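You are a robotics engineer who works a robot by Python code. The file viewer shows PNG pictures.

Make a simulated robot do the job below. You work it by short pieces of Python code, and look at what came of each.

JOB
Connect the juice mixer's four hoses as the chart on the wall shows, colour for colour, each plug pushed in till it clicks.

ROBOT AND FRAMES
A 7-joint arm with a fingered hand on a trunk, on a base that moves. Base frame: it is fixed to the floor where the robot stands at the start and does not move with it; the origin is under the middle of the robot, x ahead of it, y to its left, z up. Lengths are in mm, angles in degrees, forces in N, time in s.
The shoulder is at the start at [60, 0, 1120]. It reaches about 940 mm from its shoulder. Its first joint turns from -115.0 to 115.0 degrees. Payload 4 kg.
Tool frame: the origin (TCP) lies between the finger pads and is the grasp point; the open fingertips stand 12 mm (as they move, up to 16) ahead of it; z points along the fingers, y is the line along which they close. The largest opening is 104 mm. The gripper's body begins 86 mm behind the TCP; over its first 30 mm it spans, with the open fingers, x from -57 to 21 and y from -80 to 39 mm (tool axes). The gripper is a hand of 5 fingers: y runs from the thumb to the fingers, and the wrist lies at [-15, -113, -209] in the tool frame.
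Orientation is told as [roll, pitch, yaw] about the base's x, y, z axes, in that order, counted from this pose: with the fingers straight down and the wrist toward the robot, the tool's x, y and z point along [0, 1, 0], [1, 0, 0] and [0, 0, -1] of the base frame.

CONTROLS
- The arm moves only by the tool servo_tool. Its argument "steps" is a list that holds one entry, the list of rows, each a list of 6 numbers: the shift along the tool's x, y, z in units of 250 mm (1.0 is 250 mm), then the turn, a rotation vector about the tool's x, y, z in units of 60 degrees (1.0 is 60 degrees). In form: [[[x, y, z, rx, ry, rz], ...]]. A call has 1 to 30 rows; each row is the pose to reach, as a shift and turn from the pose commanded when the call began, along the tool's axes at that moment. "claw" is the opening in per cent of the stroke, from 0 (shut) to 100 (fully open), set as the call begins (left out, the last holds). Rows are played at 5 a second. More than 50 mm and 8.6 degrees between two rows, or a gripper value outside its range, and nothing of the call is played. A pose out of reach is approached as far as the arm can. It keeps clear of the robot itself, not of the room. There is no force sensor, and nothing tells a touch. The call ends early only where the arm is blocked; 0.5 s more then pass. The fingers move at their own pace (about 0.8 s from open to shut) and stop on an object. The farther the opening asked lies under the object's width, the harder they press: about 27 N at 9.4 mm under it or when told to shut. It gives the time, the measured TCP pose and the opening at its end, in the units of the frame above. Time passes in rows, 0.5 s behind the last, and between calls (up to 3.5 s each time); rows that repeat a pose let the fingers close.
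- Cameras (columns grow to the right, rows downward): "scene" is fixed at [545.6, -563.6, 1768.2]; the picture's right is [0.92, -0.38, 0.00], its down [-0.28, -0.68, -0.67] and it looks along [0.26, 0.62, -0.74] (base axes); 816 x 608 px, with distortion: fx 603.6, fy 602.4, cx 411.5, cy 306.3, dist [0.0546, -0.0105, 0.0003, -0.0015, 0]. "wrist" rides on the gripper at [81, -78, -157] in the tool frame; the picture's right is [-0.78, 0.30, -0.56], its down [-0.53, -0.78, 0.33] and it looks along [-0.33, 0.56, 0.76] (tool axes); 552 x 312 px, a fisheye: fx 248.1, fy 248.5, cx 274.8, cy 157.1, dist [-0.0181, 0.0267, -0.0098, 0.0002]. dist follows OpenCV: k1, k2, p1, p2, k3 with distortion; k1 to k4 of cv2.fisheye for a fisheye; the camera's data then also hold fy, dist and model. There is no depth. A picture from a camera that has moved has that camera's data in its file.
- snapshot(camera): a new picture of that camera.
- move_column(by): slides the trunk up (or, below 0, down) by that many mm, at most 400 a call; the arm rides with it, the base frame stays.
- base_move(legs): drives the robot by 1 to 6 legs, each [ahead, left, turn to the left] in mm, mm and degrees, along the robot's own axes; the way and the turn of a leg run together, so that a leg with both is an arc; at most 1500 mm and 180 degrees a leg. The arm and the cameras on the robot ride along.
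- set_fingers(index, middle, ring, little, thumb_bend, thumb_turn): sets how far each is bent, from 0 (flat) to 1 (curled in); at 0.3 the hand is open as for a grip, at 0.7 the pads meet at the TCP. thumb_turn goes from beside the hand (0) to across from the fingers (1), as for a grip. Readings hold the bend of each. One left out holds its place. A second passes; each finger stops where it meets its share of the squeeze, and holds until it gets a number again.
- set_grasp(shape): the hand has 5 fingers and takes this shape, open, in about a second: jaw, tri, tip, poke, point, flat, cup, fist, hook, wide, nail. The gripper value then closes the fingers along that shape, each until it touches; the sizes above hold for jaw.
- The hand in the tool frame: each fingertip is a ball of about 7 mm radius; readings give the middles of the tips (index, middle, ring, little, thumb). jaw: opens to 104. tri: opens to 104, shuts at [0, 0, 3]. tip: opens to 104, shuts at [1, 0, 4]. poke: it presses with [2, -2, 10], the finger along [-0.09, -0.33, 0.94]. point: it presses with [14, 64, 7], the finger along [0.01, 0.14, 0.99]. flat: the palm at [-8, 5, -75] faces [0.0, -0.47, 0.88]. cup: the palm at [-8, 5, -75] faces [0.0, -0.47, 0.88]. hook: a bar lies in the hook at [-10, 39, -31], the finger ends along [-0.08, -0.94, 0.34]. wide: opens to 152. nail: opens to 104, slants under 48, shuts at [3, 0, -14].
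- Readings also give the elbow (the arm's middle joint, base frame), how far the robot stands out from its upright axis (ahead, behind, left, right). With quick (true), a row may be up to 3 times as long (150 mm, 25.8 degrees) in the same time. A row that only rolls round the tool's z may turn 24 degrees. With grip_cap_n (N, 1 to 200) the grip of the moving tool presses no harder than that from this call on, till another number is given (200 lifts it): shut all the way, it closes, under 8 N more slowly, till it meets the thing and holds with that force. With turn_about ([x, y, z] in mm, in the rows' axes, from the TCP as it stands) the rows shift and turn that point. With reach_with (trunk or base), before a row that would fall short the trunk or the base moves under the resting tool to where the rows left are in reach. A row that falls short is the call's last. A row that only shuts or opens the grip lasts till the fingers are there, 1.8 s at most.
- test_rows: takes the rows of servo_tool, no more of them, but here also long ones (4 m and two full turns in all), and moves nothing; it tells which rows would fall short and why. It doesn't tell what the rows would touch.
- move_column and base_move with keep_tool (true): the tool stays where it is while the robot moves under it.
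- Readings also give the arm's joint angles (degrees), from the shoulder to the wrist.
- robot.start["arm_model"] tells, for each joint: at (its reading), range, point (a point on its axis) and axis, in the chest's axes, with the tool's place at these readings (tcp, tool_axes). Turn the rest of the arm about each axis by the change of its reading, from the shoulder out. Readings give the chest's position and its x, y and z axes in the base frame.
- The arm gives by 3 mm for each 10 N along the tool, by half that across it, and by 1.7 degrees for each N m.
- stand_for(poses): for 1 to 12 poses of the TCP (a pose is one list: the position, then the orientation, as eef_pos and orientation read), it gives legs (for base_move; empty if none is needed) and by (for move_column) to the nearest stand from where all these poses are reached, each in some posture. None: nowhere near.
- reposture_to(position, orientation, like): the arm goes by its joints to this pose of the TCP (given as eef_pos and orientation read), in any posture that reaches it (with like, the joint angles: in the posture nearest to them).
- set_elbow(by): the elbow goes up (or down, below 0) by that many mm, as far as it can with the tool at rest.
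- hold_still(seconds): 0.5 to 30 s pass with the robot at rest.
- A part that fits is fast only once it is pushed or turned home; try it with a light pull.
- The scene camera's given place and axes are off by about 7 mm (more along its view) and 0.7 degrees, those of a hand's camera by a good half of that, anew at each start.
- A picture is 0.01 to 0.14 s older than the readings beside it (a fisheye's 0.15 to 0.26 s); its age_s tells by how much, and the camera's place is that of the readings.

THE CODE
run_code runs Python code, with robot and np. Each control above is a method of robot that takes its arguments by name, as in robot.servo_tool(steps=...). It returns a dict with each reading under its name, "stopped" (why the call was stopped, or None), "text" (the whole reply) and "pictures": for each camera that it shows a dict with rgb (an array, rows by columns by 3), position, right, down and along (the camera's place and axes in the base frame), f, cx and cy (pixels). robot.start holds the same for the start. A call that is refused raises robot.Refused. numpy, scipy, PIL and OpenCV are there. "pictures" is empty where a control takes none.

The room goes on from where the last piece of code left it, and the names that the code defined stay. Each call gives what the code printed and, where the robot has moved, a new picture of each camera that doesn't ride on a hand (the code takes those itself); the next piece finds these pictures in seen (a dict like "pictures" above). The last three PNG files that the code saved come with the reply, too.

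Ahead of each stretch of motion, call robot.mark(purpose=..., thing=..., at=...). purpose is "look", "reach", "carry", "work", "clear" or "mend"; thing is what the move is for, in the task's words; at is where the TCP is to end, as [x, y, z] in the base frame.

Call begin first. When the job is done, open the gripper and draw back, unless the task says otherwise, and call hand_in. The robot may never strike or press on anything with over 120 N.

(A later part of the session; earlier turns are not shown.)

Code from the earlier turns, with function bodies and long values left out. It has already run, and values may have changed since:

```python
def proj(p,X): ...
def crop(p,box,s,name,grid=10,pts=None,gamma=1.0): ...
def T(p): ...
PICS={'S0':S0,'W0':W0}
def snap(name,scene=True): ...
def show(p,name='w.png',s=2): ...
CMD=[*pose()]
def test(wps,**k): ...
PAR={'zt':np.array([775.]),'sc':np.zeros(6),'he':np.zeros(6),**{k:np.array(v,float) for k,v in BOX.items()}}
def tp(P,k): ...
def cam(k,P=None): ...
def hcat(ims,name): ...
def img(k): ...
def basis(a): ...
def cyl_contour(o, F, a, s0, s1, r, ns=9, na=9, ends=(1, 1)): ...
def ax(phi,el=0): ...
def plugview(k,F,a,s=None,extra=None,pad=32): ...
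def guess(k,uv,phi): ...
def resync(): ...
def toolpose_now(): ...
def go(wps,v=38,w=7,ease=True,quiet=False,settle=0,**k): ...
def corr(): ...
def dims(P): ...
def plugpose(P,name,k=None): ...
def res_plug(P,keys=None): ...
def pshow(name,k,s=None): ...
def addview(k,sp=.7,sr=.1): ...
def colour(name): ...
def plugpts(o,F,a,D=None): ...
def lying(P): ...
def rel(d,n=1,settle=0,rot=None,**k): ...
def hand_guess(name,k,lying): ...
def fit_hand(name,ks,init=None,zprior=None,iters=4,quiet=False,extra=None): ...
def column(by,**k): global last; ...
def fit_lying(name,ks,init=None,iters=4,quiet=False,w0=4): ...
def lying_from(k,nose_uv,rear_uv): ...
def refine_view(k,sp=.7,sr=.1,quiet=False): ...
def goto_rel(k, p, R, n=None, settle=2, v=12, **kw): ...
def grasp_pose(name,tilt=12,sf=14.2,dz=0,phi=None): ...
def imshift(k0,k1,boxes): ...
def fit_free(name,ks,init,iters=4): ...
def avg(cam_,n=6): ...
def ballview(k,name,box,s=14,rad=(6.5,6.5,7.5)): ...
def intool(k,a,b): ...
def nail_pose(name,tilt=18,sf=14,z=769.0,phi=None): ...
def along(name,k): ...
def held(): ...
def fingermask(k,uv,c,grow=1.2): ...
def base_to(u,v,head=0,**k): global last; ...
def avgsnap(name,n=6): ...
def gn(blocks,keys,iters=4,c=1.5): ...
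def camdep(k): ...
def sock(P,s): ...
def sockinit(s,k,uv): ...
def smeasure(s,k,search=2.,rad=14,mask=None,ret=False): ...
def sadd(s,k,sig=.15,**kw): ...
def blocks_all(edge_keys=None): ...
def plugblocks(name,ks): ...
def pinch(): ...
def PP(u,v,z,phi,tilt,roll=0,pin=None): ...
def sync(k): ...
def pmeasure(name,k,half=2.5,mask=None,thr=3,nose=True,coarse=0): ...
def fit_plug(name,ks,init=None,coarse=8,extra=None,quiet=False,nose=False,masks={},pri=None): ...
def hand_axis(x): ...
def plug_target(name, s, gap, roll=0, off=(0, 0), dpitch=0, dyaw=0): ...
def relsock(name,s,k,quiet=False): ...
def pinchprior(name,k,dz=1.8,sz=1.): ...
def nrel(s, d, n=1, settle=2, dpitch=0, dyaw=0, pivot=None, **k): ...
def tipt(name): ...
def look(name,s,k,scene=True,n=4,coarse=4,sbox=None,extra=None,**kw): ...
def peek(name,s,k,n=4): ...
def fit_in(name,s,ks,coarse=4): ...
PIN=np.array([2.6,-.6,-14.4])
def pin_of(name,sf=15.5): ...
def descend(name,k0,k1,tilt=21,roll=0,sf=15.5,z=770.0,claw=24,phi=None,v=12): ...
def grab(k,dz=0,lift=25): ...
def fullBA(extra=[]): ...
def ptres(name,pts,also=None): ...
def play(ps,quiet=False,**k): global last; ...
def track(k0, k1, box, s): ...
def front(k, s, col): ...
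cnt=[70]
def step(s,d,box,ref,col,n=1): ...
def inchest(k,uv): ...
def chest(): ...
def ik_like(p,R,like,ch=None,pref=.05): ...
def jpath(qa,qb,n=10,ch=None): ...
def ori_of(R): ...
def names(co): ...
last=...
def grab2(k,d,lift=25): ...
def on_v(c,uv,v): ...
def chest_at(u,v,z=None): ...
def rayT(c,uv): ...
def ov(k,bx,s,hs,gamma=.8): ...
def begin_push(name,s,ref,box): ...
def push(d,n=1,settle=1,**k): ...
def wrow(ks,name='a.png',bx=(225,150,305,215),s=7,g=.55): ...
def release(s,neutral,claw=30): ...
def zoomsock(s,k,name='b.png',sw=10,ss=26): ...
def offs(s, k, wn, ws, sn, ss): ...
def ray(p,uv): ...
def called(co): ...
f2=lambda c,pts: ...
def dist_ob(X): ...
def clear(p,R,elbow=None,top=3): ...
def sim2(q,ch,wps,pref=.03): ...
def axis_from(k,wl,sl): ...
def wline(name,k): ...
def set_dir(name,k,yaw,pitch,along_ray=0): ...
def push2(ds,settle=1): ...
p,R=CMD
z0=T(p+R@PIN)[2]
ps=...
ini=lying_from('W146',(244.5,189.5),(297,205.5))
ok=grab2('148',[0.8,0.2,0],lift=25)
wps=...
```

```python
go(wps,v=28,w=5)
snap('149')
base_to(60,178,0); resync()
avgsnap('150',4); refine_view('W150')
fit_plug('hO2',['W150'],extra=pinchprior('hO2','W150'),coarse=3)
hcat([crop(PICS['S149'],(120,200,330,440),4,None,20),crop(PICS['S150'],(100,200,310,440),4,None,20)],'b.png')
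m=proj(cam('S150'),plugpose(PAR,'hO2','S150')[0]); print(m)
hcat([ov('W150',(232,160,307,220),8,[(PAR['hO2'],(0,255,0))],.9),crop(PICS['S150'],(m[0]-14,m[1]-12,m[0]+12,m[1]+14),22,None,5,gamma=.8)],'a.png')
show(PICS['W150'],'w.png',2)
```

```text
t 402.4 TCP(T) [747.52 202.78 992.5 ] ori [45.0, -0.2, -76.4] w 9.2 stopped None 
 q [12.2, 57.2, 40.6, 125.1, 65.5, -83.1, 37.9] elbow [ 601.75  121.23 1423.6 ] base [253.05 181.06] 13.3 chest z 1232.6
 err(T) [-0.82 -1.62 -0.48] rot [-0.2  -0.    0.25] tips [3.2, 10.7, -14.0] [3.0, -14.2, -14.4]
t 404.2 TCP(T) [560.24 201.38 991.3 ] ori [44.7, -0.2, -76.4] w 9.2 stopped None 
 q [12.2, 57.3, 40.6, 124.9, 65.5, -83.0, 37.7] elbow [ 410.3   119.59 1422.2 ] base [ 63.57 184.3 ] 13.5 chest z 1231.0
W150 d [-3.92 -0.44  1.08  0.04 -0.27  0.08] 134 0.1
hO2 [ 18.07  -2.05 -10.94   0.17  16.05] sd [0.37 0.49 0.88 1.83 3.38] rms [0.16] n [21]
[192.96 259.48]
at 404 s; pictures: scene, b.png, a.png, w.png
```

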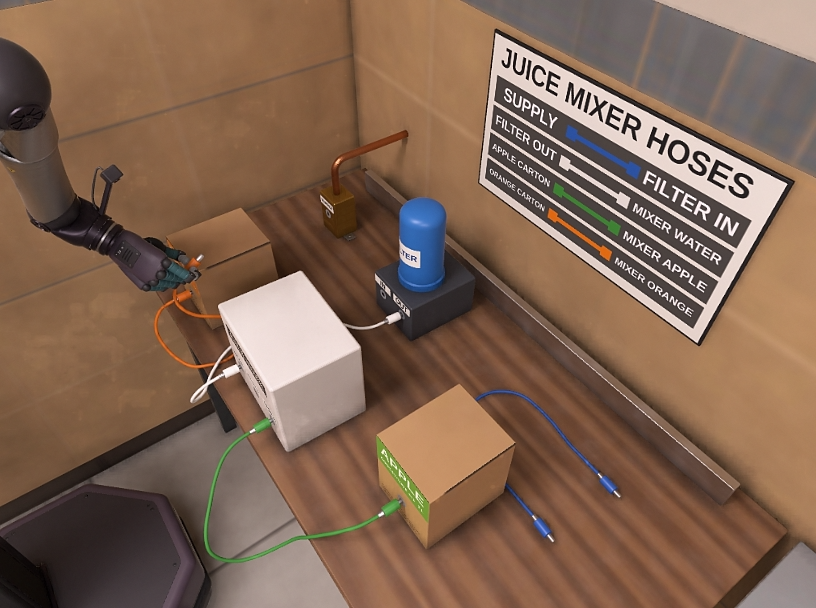

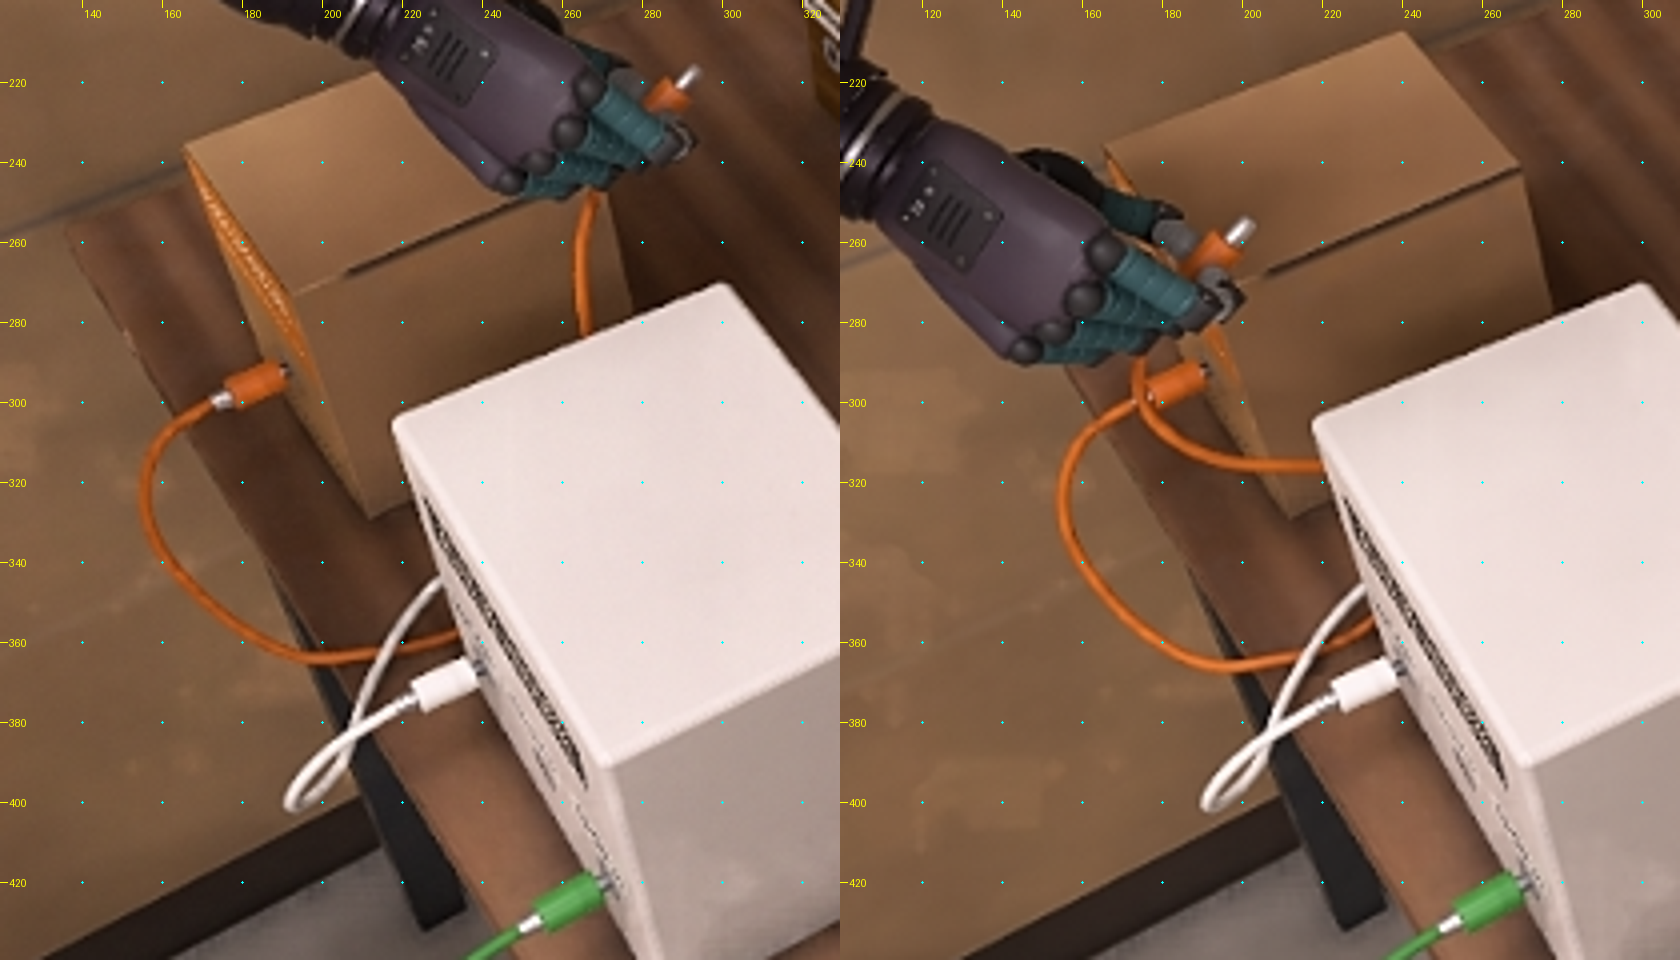

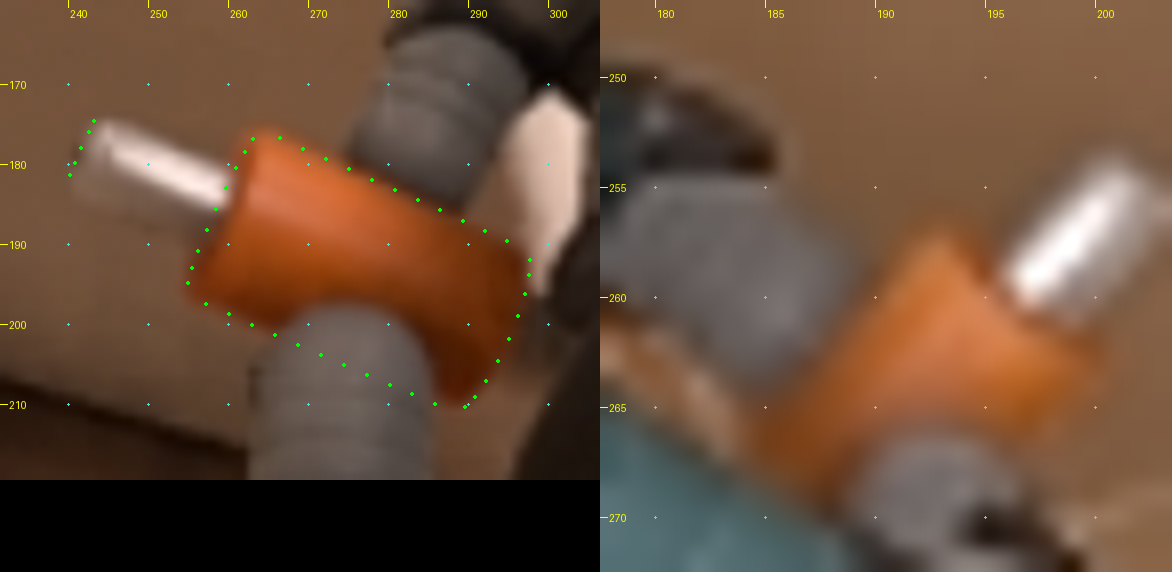

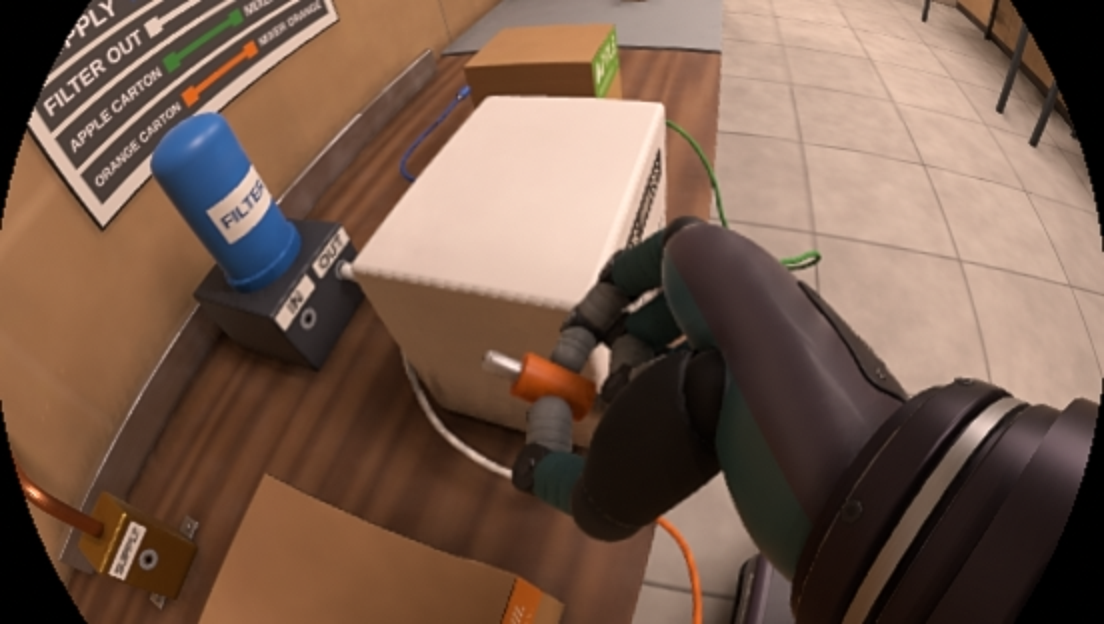

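```python
a_=axis_from('150',wline('hO2','150'),[(188.3,270.5),(201.6,254.9)])
set_dir('hO2','150',np.degrees(np.arcsin(a_[1])),np.degrees(np.arctan2(a_[2],a_[0])),2.5); print(PAR['hO2'])
wps=[PP(515,220,1050,0,44),PP(470,215,1085,0,40)]
sim2(np.array(last['joint angles']),chest(),wps,.0); test(wps)
go(wps,v=24,w=4,settle=1)
snap('151'); crop(PICS['S151'],(60,170,330,450),4,'b.png',20)
```

```text
yaw -2.1 pitch 11.4 angle between planes 77
hO2 [ 17.96  -2.3  -11.57  -2.12  11.42] sd [0.38 0.42 0.69 0.78 0.5 ] rms [0.2] n [22]
[17.06 -1.23 -9.5  -2.12 11.42]
0 q [ 12.  49.  49. 131.  76. -85.  36.] err 0.0 elbow [ 382.  127. 1461.] way (68, 'index', 'mixer') end [(121, 'index', 'mixer'), (124, 'little', 'mixer')]
1 q [ 17.  39.  58. 138.  87. -83.  32.] err 0.0 elbow [ 334.  118. 1503.] way (127, 'index', 'mixer') end [(171, 'index', 'mixer'), (178, 'little', 'mixer')]
5 rows: every row is in reach
fingertips at the last pose, as now bent (base frame): [[410.0, 306.0, 1085.0], [370.0, 311.0, 1111.0], [353.0, 309.0, 1106.0], [341.0, 306.0, 1102.0], [403.0, 330.0, 1086.0]]
t 406.1 TCP(T) [ 475.06  213.17 1074.3 ] ori [40.2, 0.0, -76.5] w 9.1 stopped None 
 q [17.2, 38.6, 57.5, 137.9, 86.7, -82.5, 31.9] elbow [ 328.27  115.22 1505.1 ] base [ 62.87 183.95] 13.4 chest z 1233.7
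 err(T) [-2.21 -1.23  2.  ] rot [ 0.   -0.2   0.15] tips [3.2, 10.7, -14.0] [3.0, -14.2, -14.4]
at 407 s; pictures: scene, b.png
```

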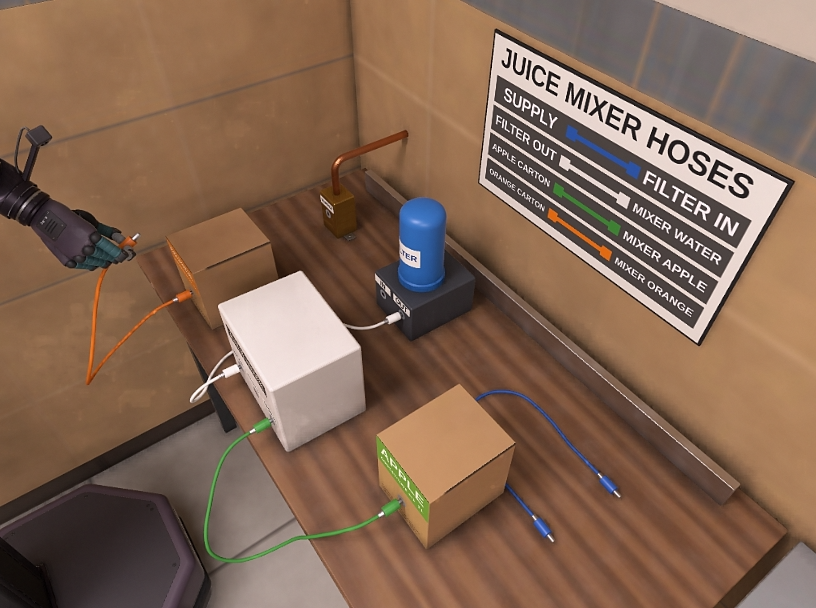

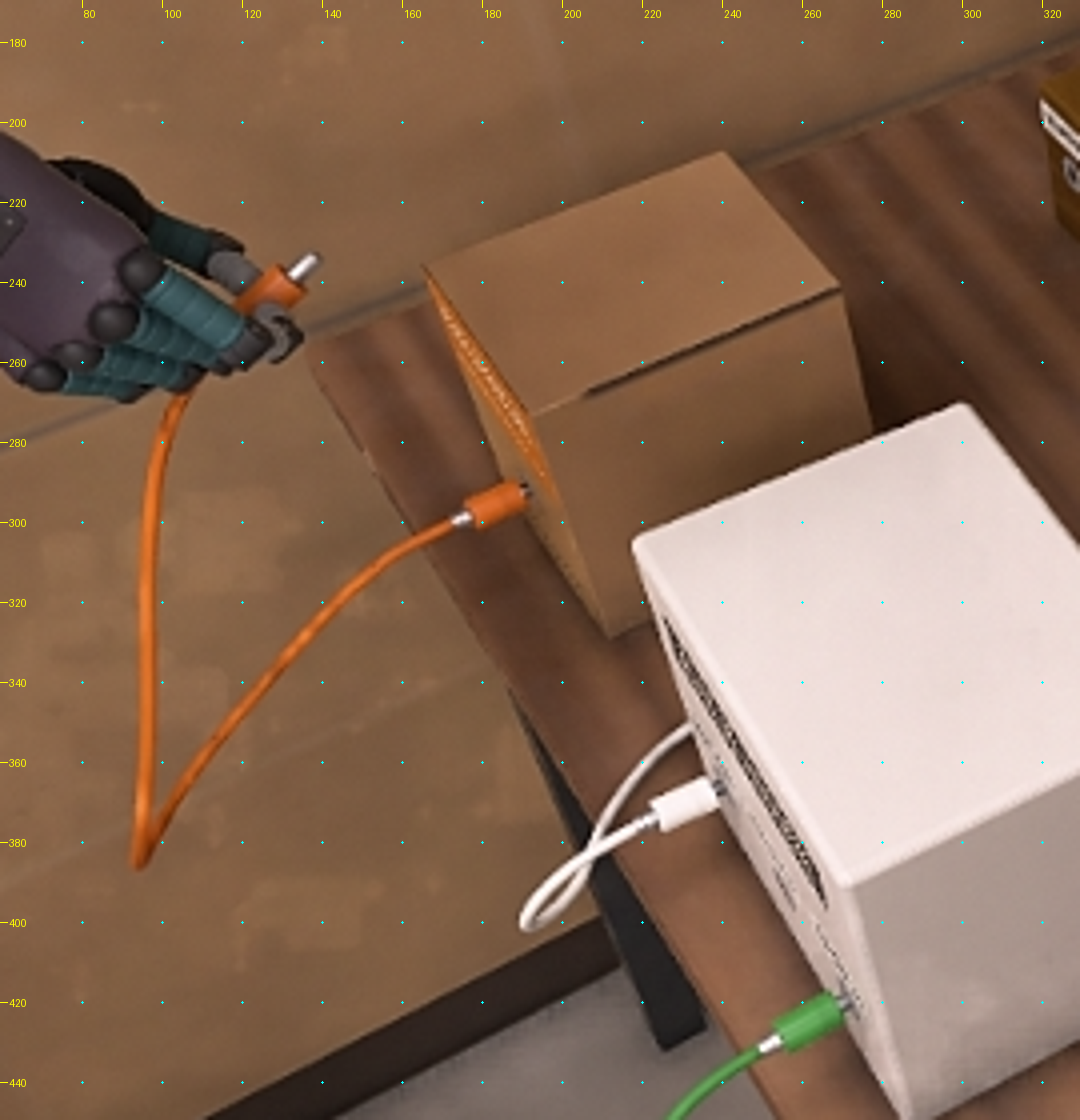

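```python
def camcube(k,h=(13,13,12),off=-12):
    c=cam('W'+k); A=np.array([c['right'],c['down'],c['along']]); ctr=np.array(c['position'])+A[2]*off
    return np.array([ctr+(np.array([i,j,l])*h)@A for i in (-1,1) for j in (-1,1) for l in (-1,1)]+[c['position']])
ims=[]
for k in ('116','134','150','106'):
    cs=cam('S'+k); uv=proj(cs,camcube(k)); m=uv[-1]
    ims.append(crop(cs,(m[0]-22,m[1]-22,m[0]+18,m[1]+18),10,None,10,uv))
hcat(ims,'a.png')
# finger outline: index joints drawn on the closest scene view and the wrist view
J=np.array([(3.2,10.7,-14),(6,33,-22),(10,52,-38),(12,32,-78),(3,-14,-14.5),(3,-42,-22),(6,-58,-60)],float)
ims=[]
for k,bx,s in (('S128',(520,0,630,110),6),('W128',(240,100,370,280),4),('S150',(140,230,220,310),8)):
    p_,R_=tp(PAR,'W'+k[1:]); ims.append(crop(cam(k),bx,s,None,10,proj(cam(k),p_+J@R_.T)))
hcat(ims,'b.png')
```

```text
at 407 s; pictures: a.png, b.png
```

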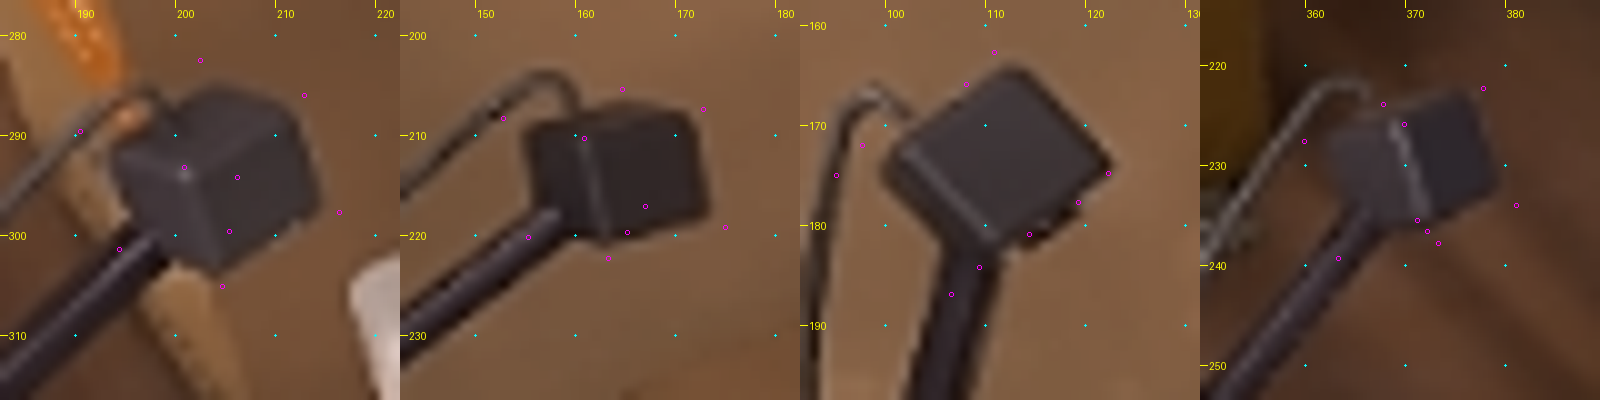

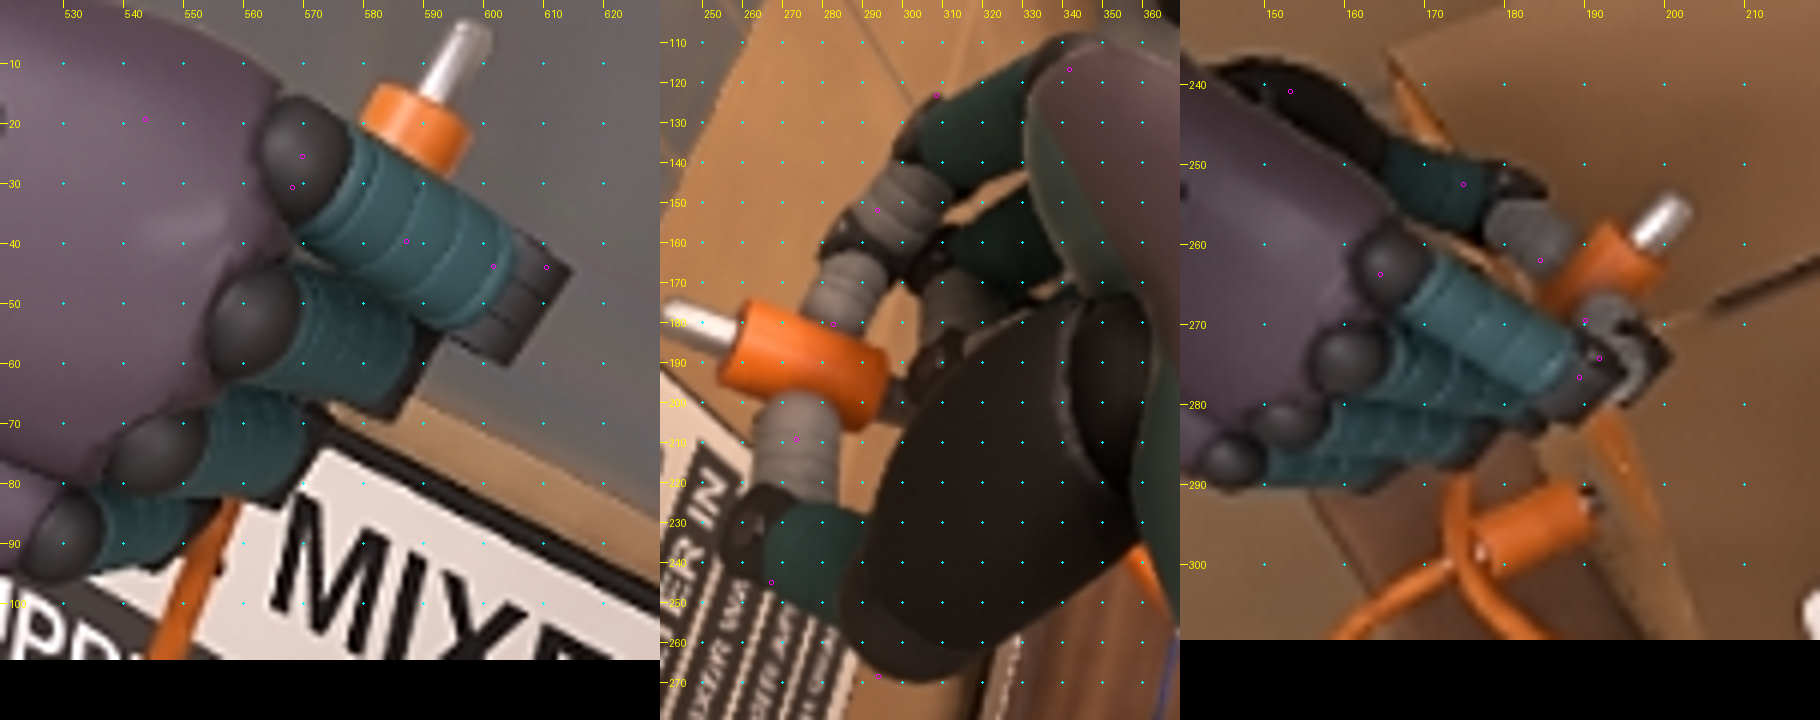

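```python
refine_view('W151'); sync('W151')
wps=[PP(465,120,965,0,28,4),PP(470,40,865,-1,16,10),plug_target('hO2','MO',38,12)]
sim2(np.array(last['joint angles']),chest(),wps,.0); test(wps)
go(wps,v=24,w=4.5,settle=2)
o=peek('hO2','MO','152',5); show(PICS['W152'],'w.png',2)
zoomsock('MO','152',sw=7,ss=14)
```

```text
W151 d [-1.6   0.73 -0.37  0.   -0.1   0.01] 127 0.09
0 q [ 29.  54.  38. 137.  62. -69.  29.] err 0.0 elbow [ 369.   44. 1438.] way (87, 'index', 'mixer') end [(87, 'index', 'mixer'), (88, 'thumb', 'mixer')]
1 q [ 39.  65.  26. 123.  54. -51.  13.] err 0.0 elbow [ 366.  -17. 1384.] way (69, 'camera', 'mixer') end [(69, 'camera', 'mixer'), (71, 'index', 'mixer')]
2 q [ 39.  70.  24. 113.  62. -45.   3.] err 0.0 elbow [ 379.  -22. 1353.] way (12, 'camera', 'mixer') end [(12, 'camera', 'mixer'), (50, 'thumb', 'mixer')]
11 rows: every row is in reach
fingertips at the last pose, as now bent (base frame): [[474.0, 122.0, 817.0], [454.0, 124.0, 860.0], [436.0, 122.0, 864.0], [424.0, 120.0, 866.0], [470.0, 146.0, 823.0]]
t 411.5 TCP(T) [488.56  23.22 805.2 ] ori [10.8, 11.8, -81.0] w 8.7 stopped None 
 q [38.0, 70.2, 23.3, 112.5, 62.1, -45.6, 3.9] elbow [ 379.41  -22.72 1352.6 ] base [ 62.97 183.93] 13.4 chest z 1233.1
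 err(T) [-0.05  0.73 -1.45] rot [-0.18  0.18  0.09] tips [4.1, 10.7, -14.1] [1.1, -13.3, -15.0]
nose tip rel. socket: depth -37.6 left 0.9 up -1.3 | yaw 0.1 pitch -0.2
W socket [195.6 154.2] px/mm depth [-1.26 -0.61] left [-0.61  1.24] up [ 0.05 -0.38]
S socket [255.4 392. ] px/mm depth [ 0.5  -0.24] left [-0.22 -0.37] up [-0.1  -0.31]
at 412 s; pictures: scene, a.png, w.png, b.png
```

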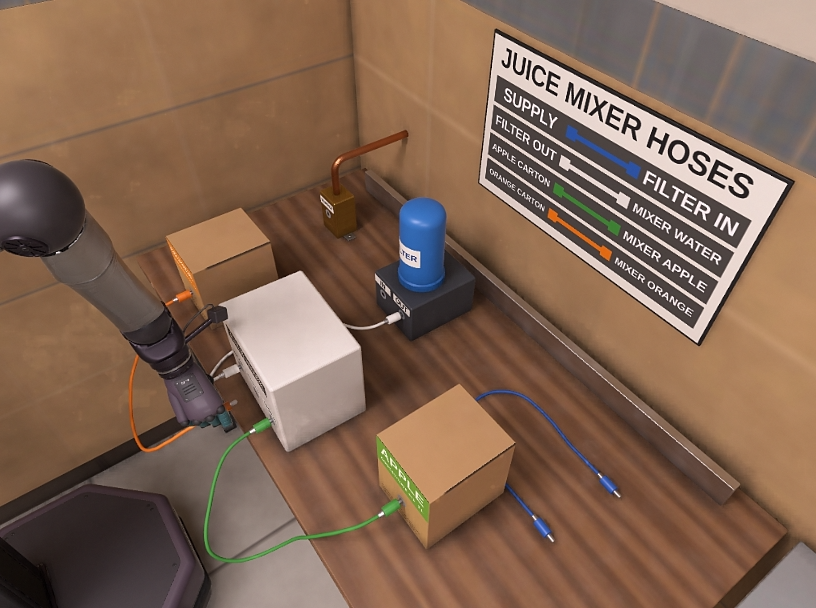

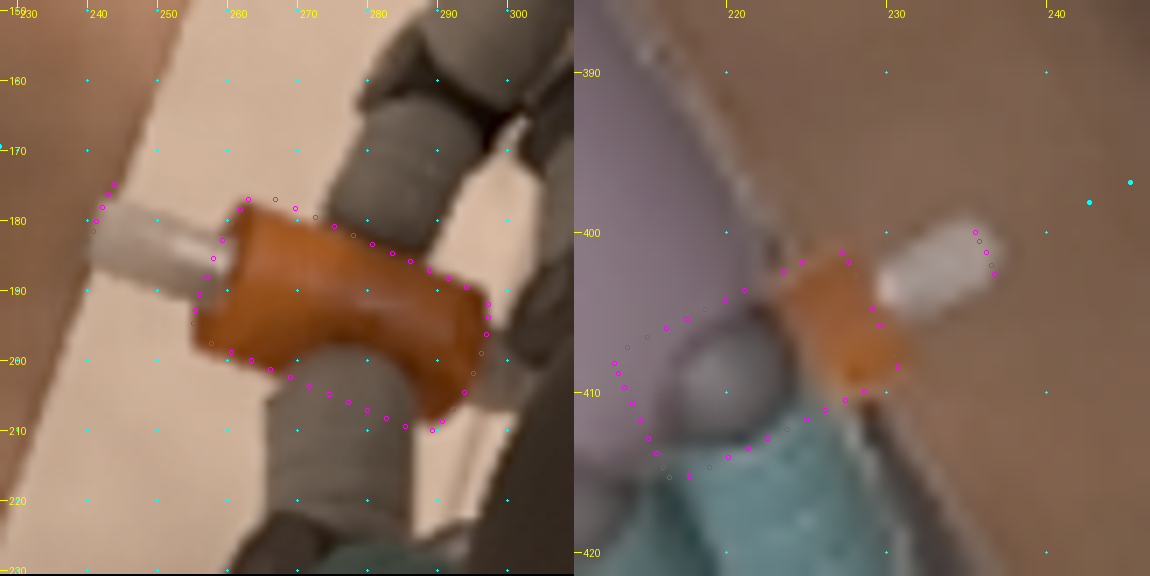

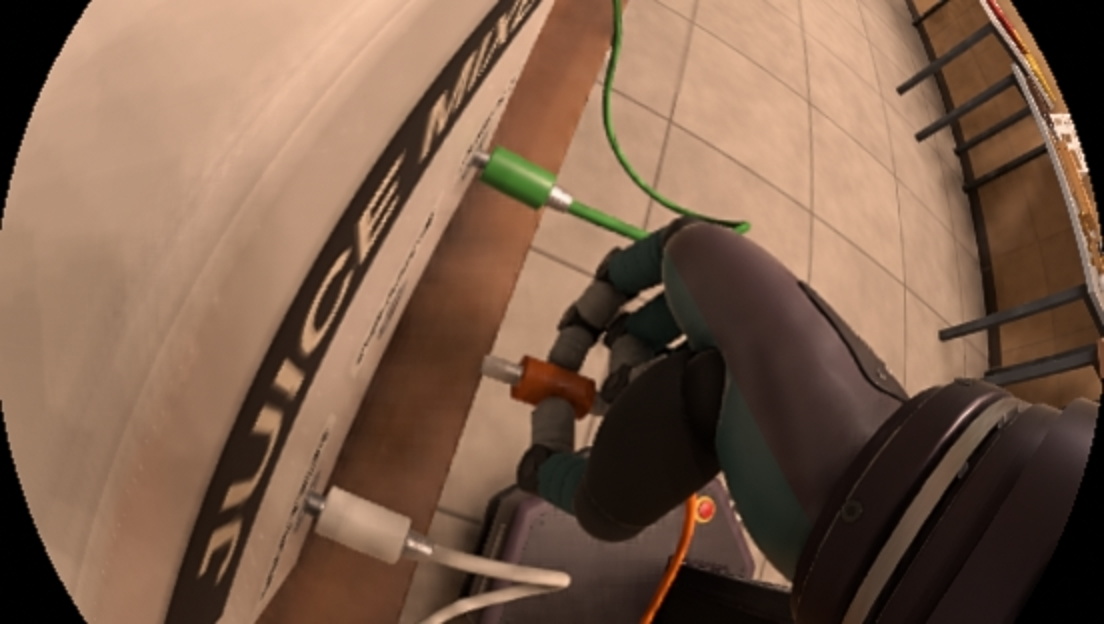

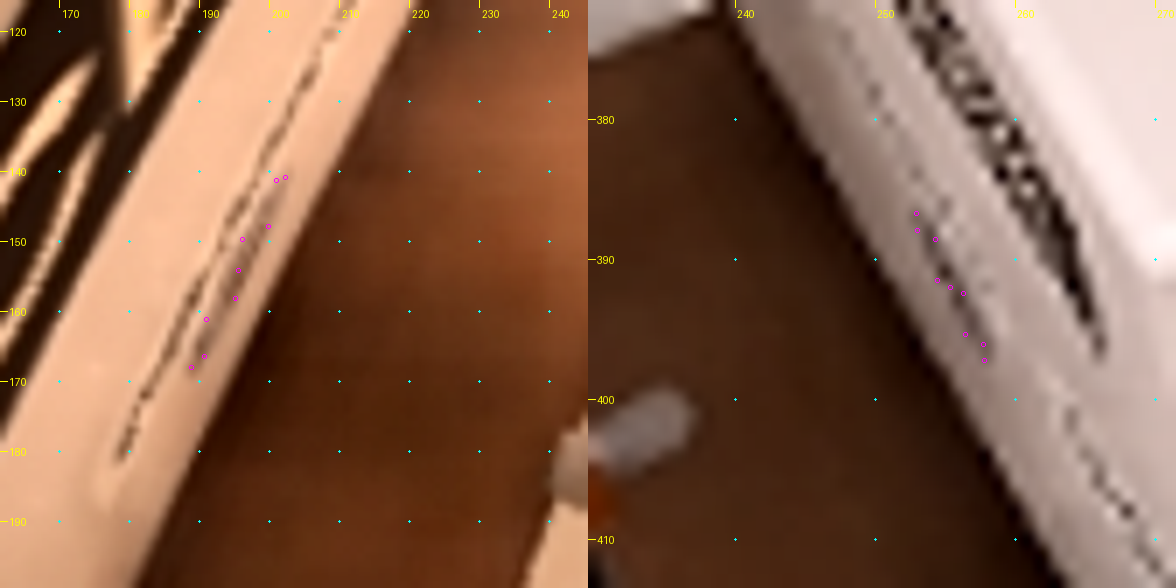

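```python
PAR['hO2'][:3]-=(lambda e:e/np.linalg.norm(e))(PAR['hO2'][:3]-np.array([81,-78,-157.]))*2.5
fit_plug('hO2',['W152'],extra=pinchprior('hO2','W152'),coarse=3,pri=[6,5,4,10,2])
axis_from('152',wline('hO2','152'),[(229.2,405.0),(236.6,401.0)])
set_dir('hO2','152',PAR['hO2'][3],11.0,2.5); print(PAR['hO2']); relsock('hO2','MO','W152')
r=offs('MO','152',(242.0,181.6),(195.3,155.2),(236.2,401.2),(255.3,391.9))
hcat([ov('W152',(232,160,307,220),8,[(PAR['hO2'],(0,255,0))],.9),ov('S152',(218,392,244,418),20,[(PAR['hO2'],(0,255,0))],.8)],'b.png')
sync('W152')
pt,Rt=plug_target('hO2','MO',8,12,off=(0.5,0),dpitch=1.0); print(clear(*plug_target('hO2','MO',-8,12,dpitch=1.0)), T(pt+Rt@[81,-78,-157]))
go([(pt,Rt)],v=9,w=2,settle=2)
o=peek('hO2','MO','153',5)
```

```text
hO2 [ 17.43  -2.93 -10.27  -5.97  12.  ] sd [0.41 0.45 0.81 1.23 1.89] rms [0.2] n [23]
yaw -5.6 pitch 12.7 angle between planes 50
hO2 [ 17.39  -2.98 -10.39  -6.49  11.03] sd [0.41 0.43 0.74 0.85 0.5 ] rms [0.2] n [23]
[16.49 -1.92 -8.31 -6.49 11.03]
nose tip rel. socket: depth -38.0 left 2.9 up -2.0 | yaw 4.3 pitch 1.1
depth, left, up [-38.1   1.8  -2.4]
[(0, 'thumb', 'mixer'), (0, 'thumb2', 'mixer'), (5, 'thenar', 'mixer')] [575.1   54.83 989.41]
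t 413.2 TCP(T) [520.46  20.79 808.6 ] ori [10.6, 12.3, -85.6] w 8.7 stopped None 
 q [36.6, 70.4, 25.2, 106.6, 72.4, -45.6, -2.0] elbow [ 385.89  -13.57 1351.5 ] base [ 62.97 183.93] 13.4 chest z 1233.2
 err(T) [ 1.49 -1.14  1.02] rot [ 0.27  0.03 -0.27] tips [4.1, 10.7, -14.1] [4.0, -12.2, -14.6]
nose tip rel. socket: depth -7.0 left -0.2 up 0.2 | yaw -0.3 pitch 1.0
at 413 s; pictures: scene, b.png, a.png
```

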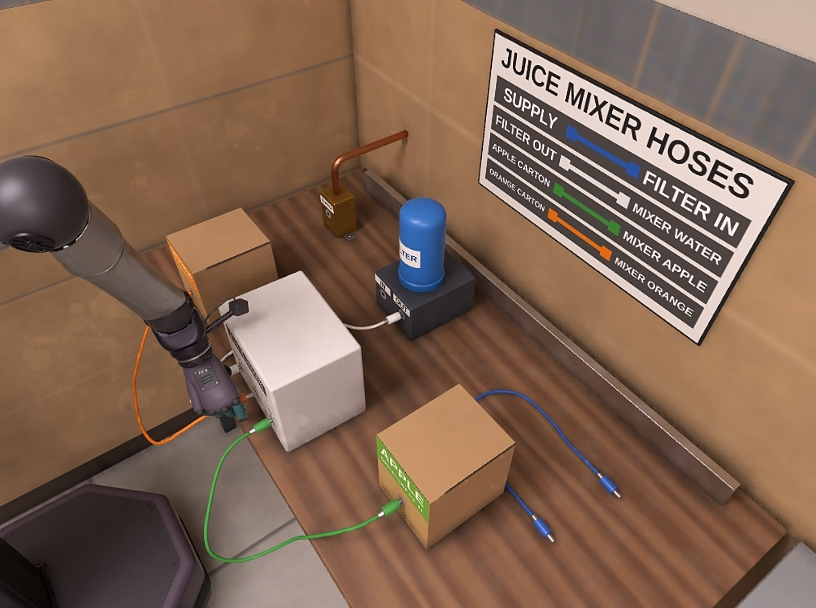

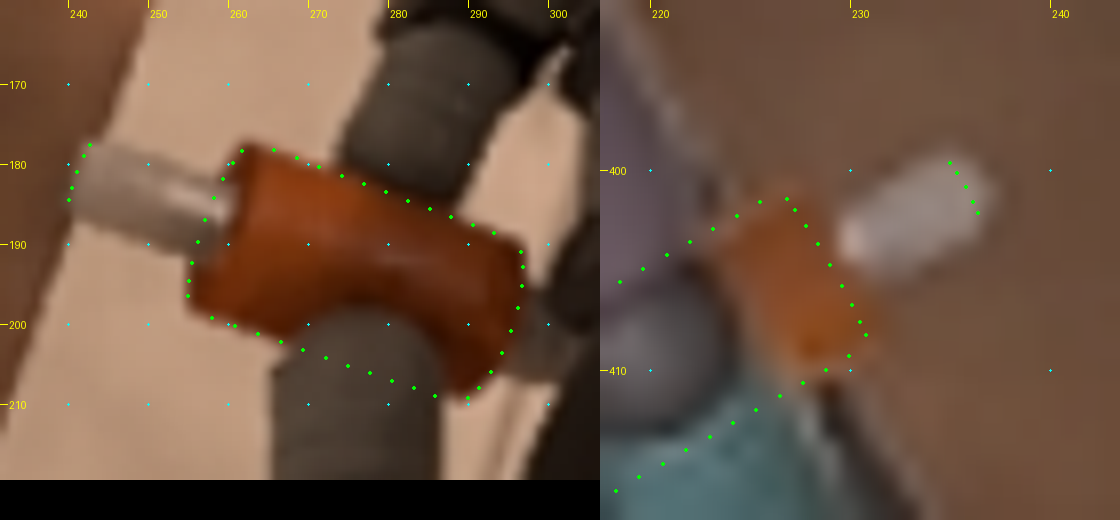

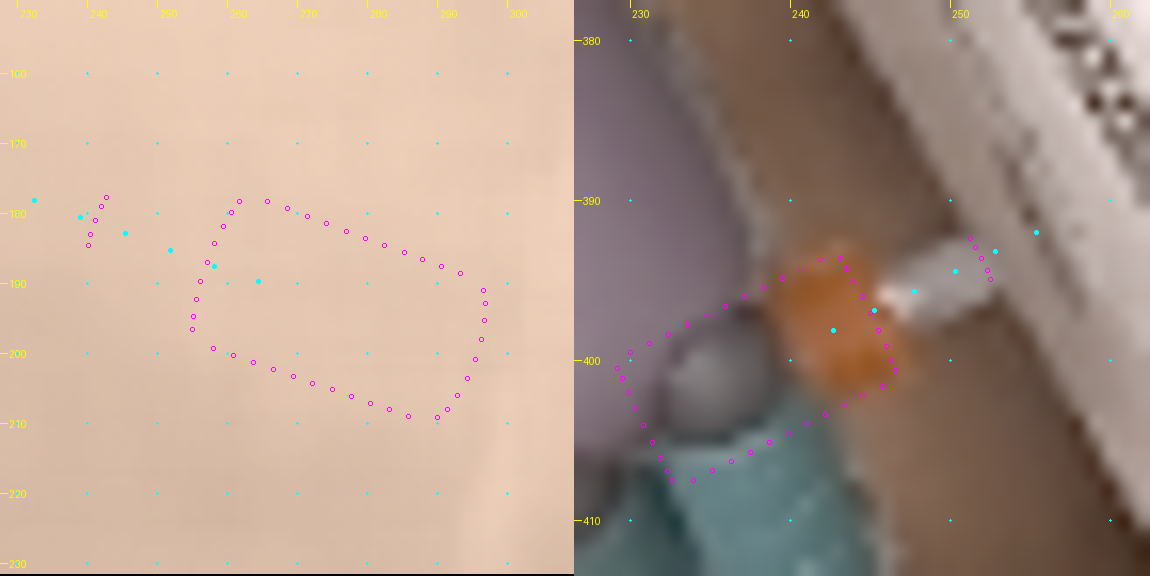

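```python
robot.mark(purpose='work',thing='orange hose plug into MIXER ORANGE',at=[float(t) for t in plug_target('hO2','MO',-8,12)[0]])
cnt[0]=153
begin_push('hO2','MO','153',(190,365,235,410))
r1=push2([(2,0.9,0.7),(5,0.9,0.7),(8.5,0.9,0.7),(12,0.9,0.7)])
hcat([crop(PICS['S'+k],(233,380,263,410),18,None,10,gamma=.8) for k in ('153',r1[0])],'b.png')
print(np.round(track('S153','S'+r1[0],(239,392,248,403),'MO'),1))
```

```text
154 cmd 12.0 | scene 11.8 (side 0.7) | wrist 10.8 (l 0.0 u 0.8) | reading 10.2 (l 1.1 u -0.2) tips [4.1, 10.7, -14.1] [2.3, -13.3, -15.4] w 8.7 None
[10.7  0.5]
at 415 s; pictures: scene, b.png
```

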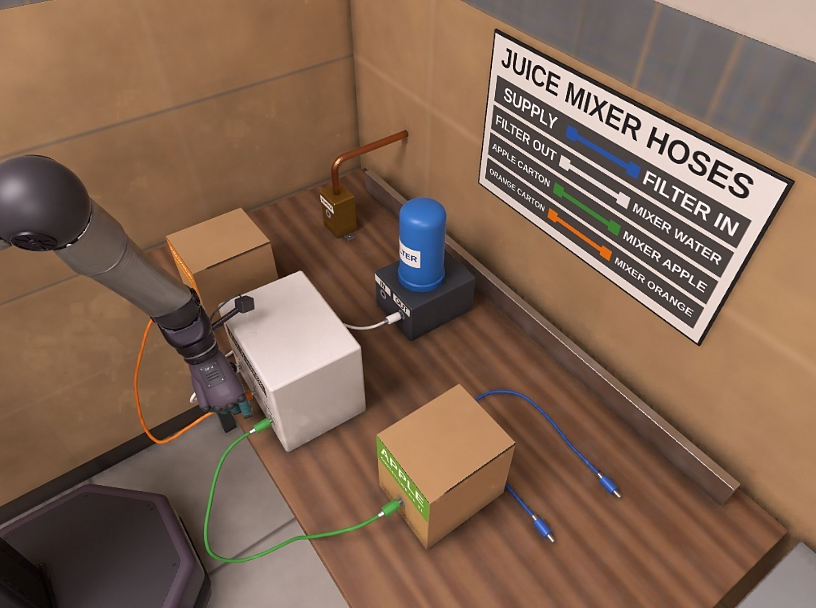

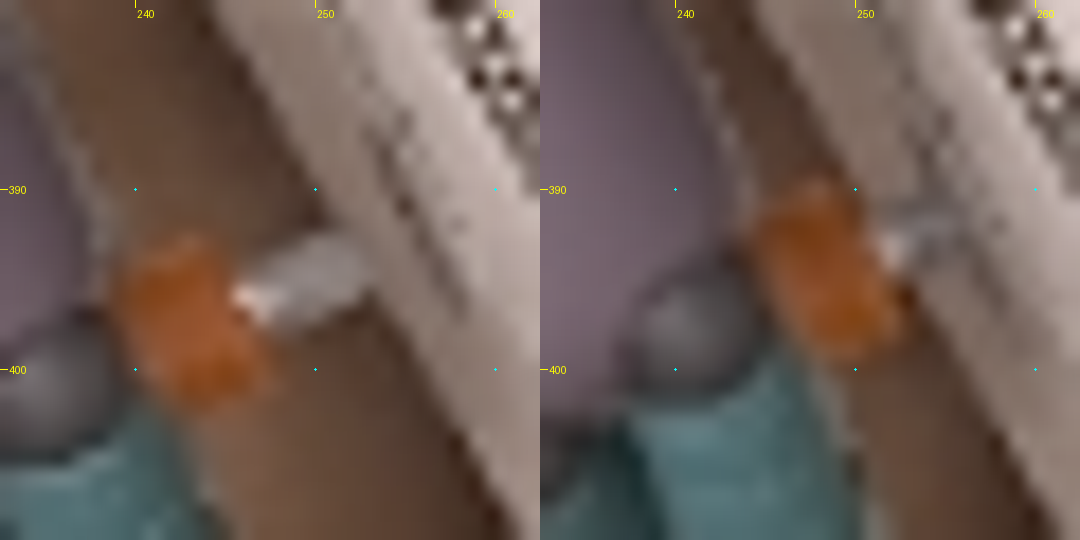

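```python
r2=push2([(3.5,0,0),(7,0,0)])
hcat([crop(PICS['S'+k],(233,380,263,410),18,None,10,gamma=.8) for k in ('154',r2[0])],'b.png')
print(np.round(track('S154','S'+r2[0],(245,389,253,400),'MO'),1))
```

```text
155 cmd 19.0 | scene 16.7 (side 0.6) | wrist 16.1 (l 0.6 u 0.9) | reading 15.1 (l 0.5 u -0.8) tips [4.1, 10.7, -14.1] [2.8, -12.7, -15.2] w 8.8 None
[3.5 0. ]
at 416 s; pictures: scene, b.png
```

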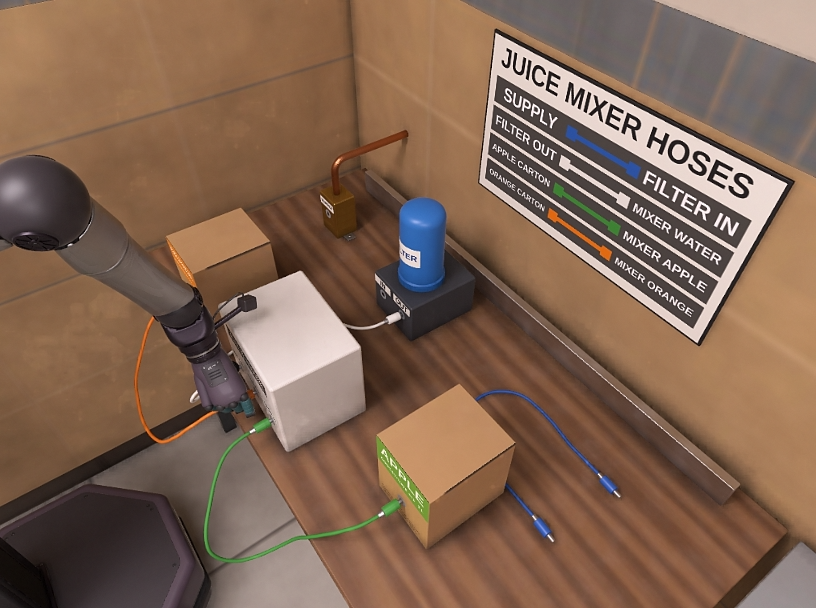

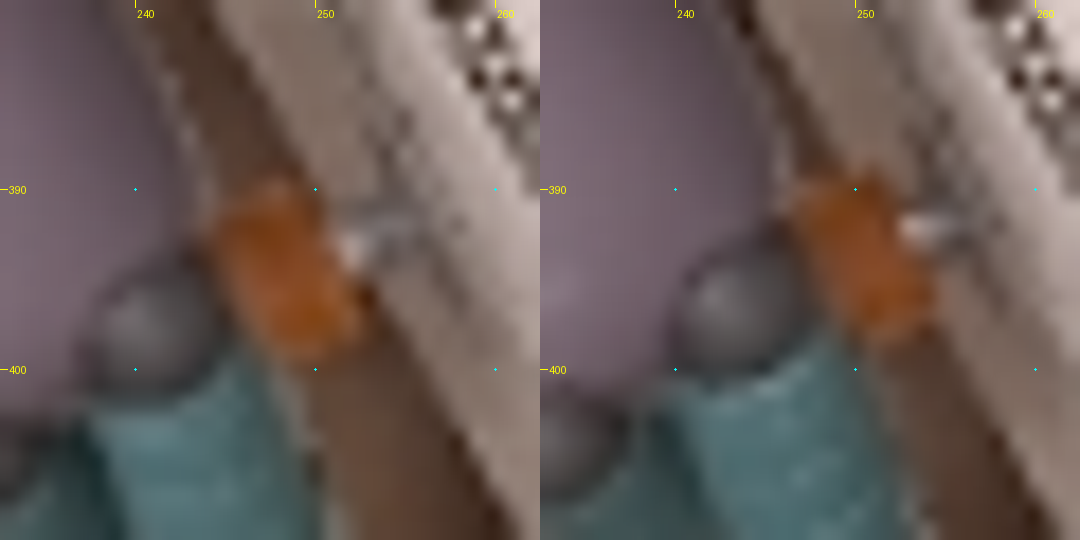

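```python
r3=push2([(3.6,0,0)])
hcat([crop(PICS['S'+k],(233,380,263,410),18,None,10,gamma=.8) for k in ('155',r3[0])],'b.png')
print(np.round(track('S155','S'+r3[0],(250,388,256,398),'MO'),1),np.round(track('S155','S'+r3[0],(200,365,240,405),'MO'),1), front('S'+r3[0],'MO','O'), front('S'+r3[0],'MA','G'))
```

```text
156 cmd 22.6 | scene 18.4 (side 0.5) | wrist 16.6 (l 0.8 u -0.2) | reading 16.2 (l 1.0 u -1.2) tips [4.1, 10.7, -14.1] [2.8, -12.7, -15.2] w 8.8 None
[ 0.8 -0.4] [ 1.6 -0.3] [3.14 3.32] [5.19 4.86]
at 416 s; pictures: scene, b.png
```

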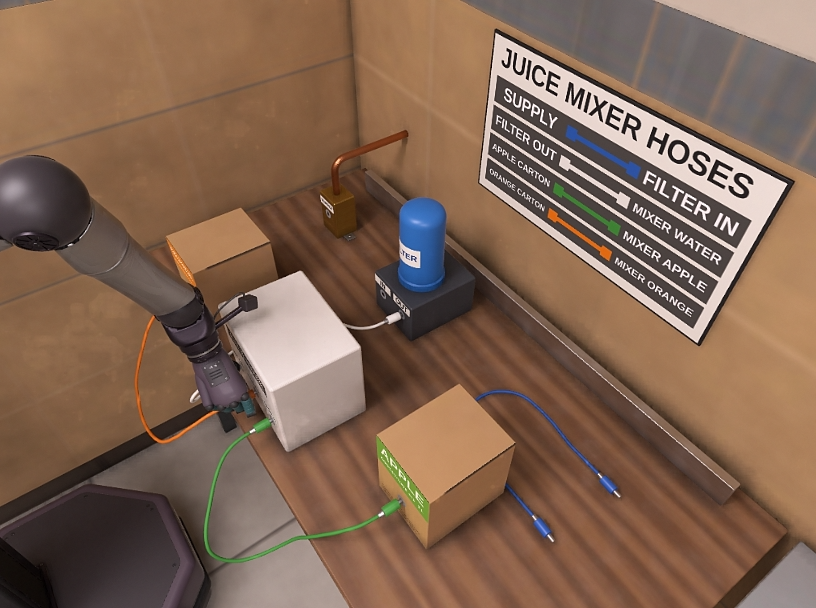

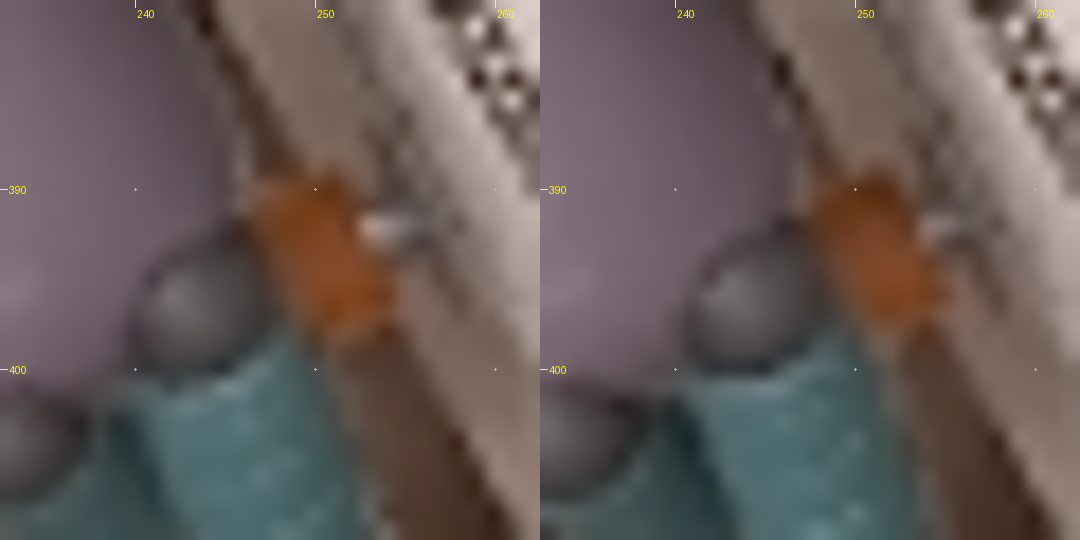

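```python
r4=push2([(-3.5,0,0),(-7,0,0),(-9.8,0,0)])
hcat([crop(PICS['S'+k],(233,380,263,410),18,None,10,gamma=.8) for k in ('156',r4[0])],'b.png')
print(np.round(track('S156','S'+r4[0],(250,388,256,398),'MO'),1),np.round(track('S156','S'+r4[0],(200,365,240,405),'MO'),1), front('S'+r4[0],'MO','O'), front('S'+r4[0],'OC','O'))
```

```text
157 cmd 12.8 | scene 16.0 (side 0.2) | wrist 15.6 (l 0.1 u 0.6) | reading 14.9 (l 1.2 u 0.3) tips [4.1, 10.7, -14.1] [3.5, -13.5, -15.3] w 8.7 None
[-0.1  0.3] [-2.6 -0.2] [3.12 3.34] [0.76 2.76]
at 417 s; pictures: scene, b.png
```

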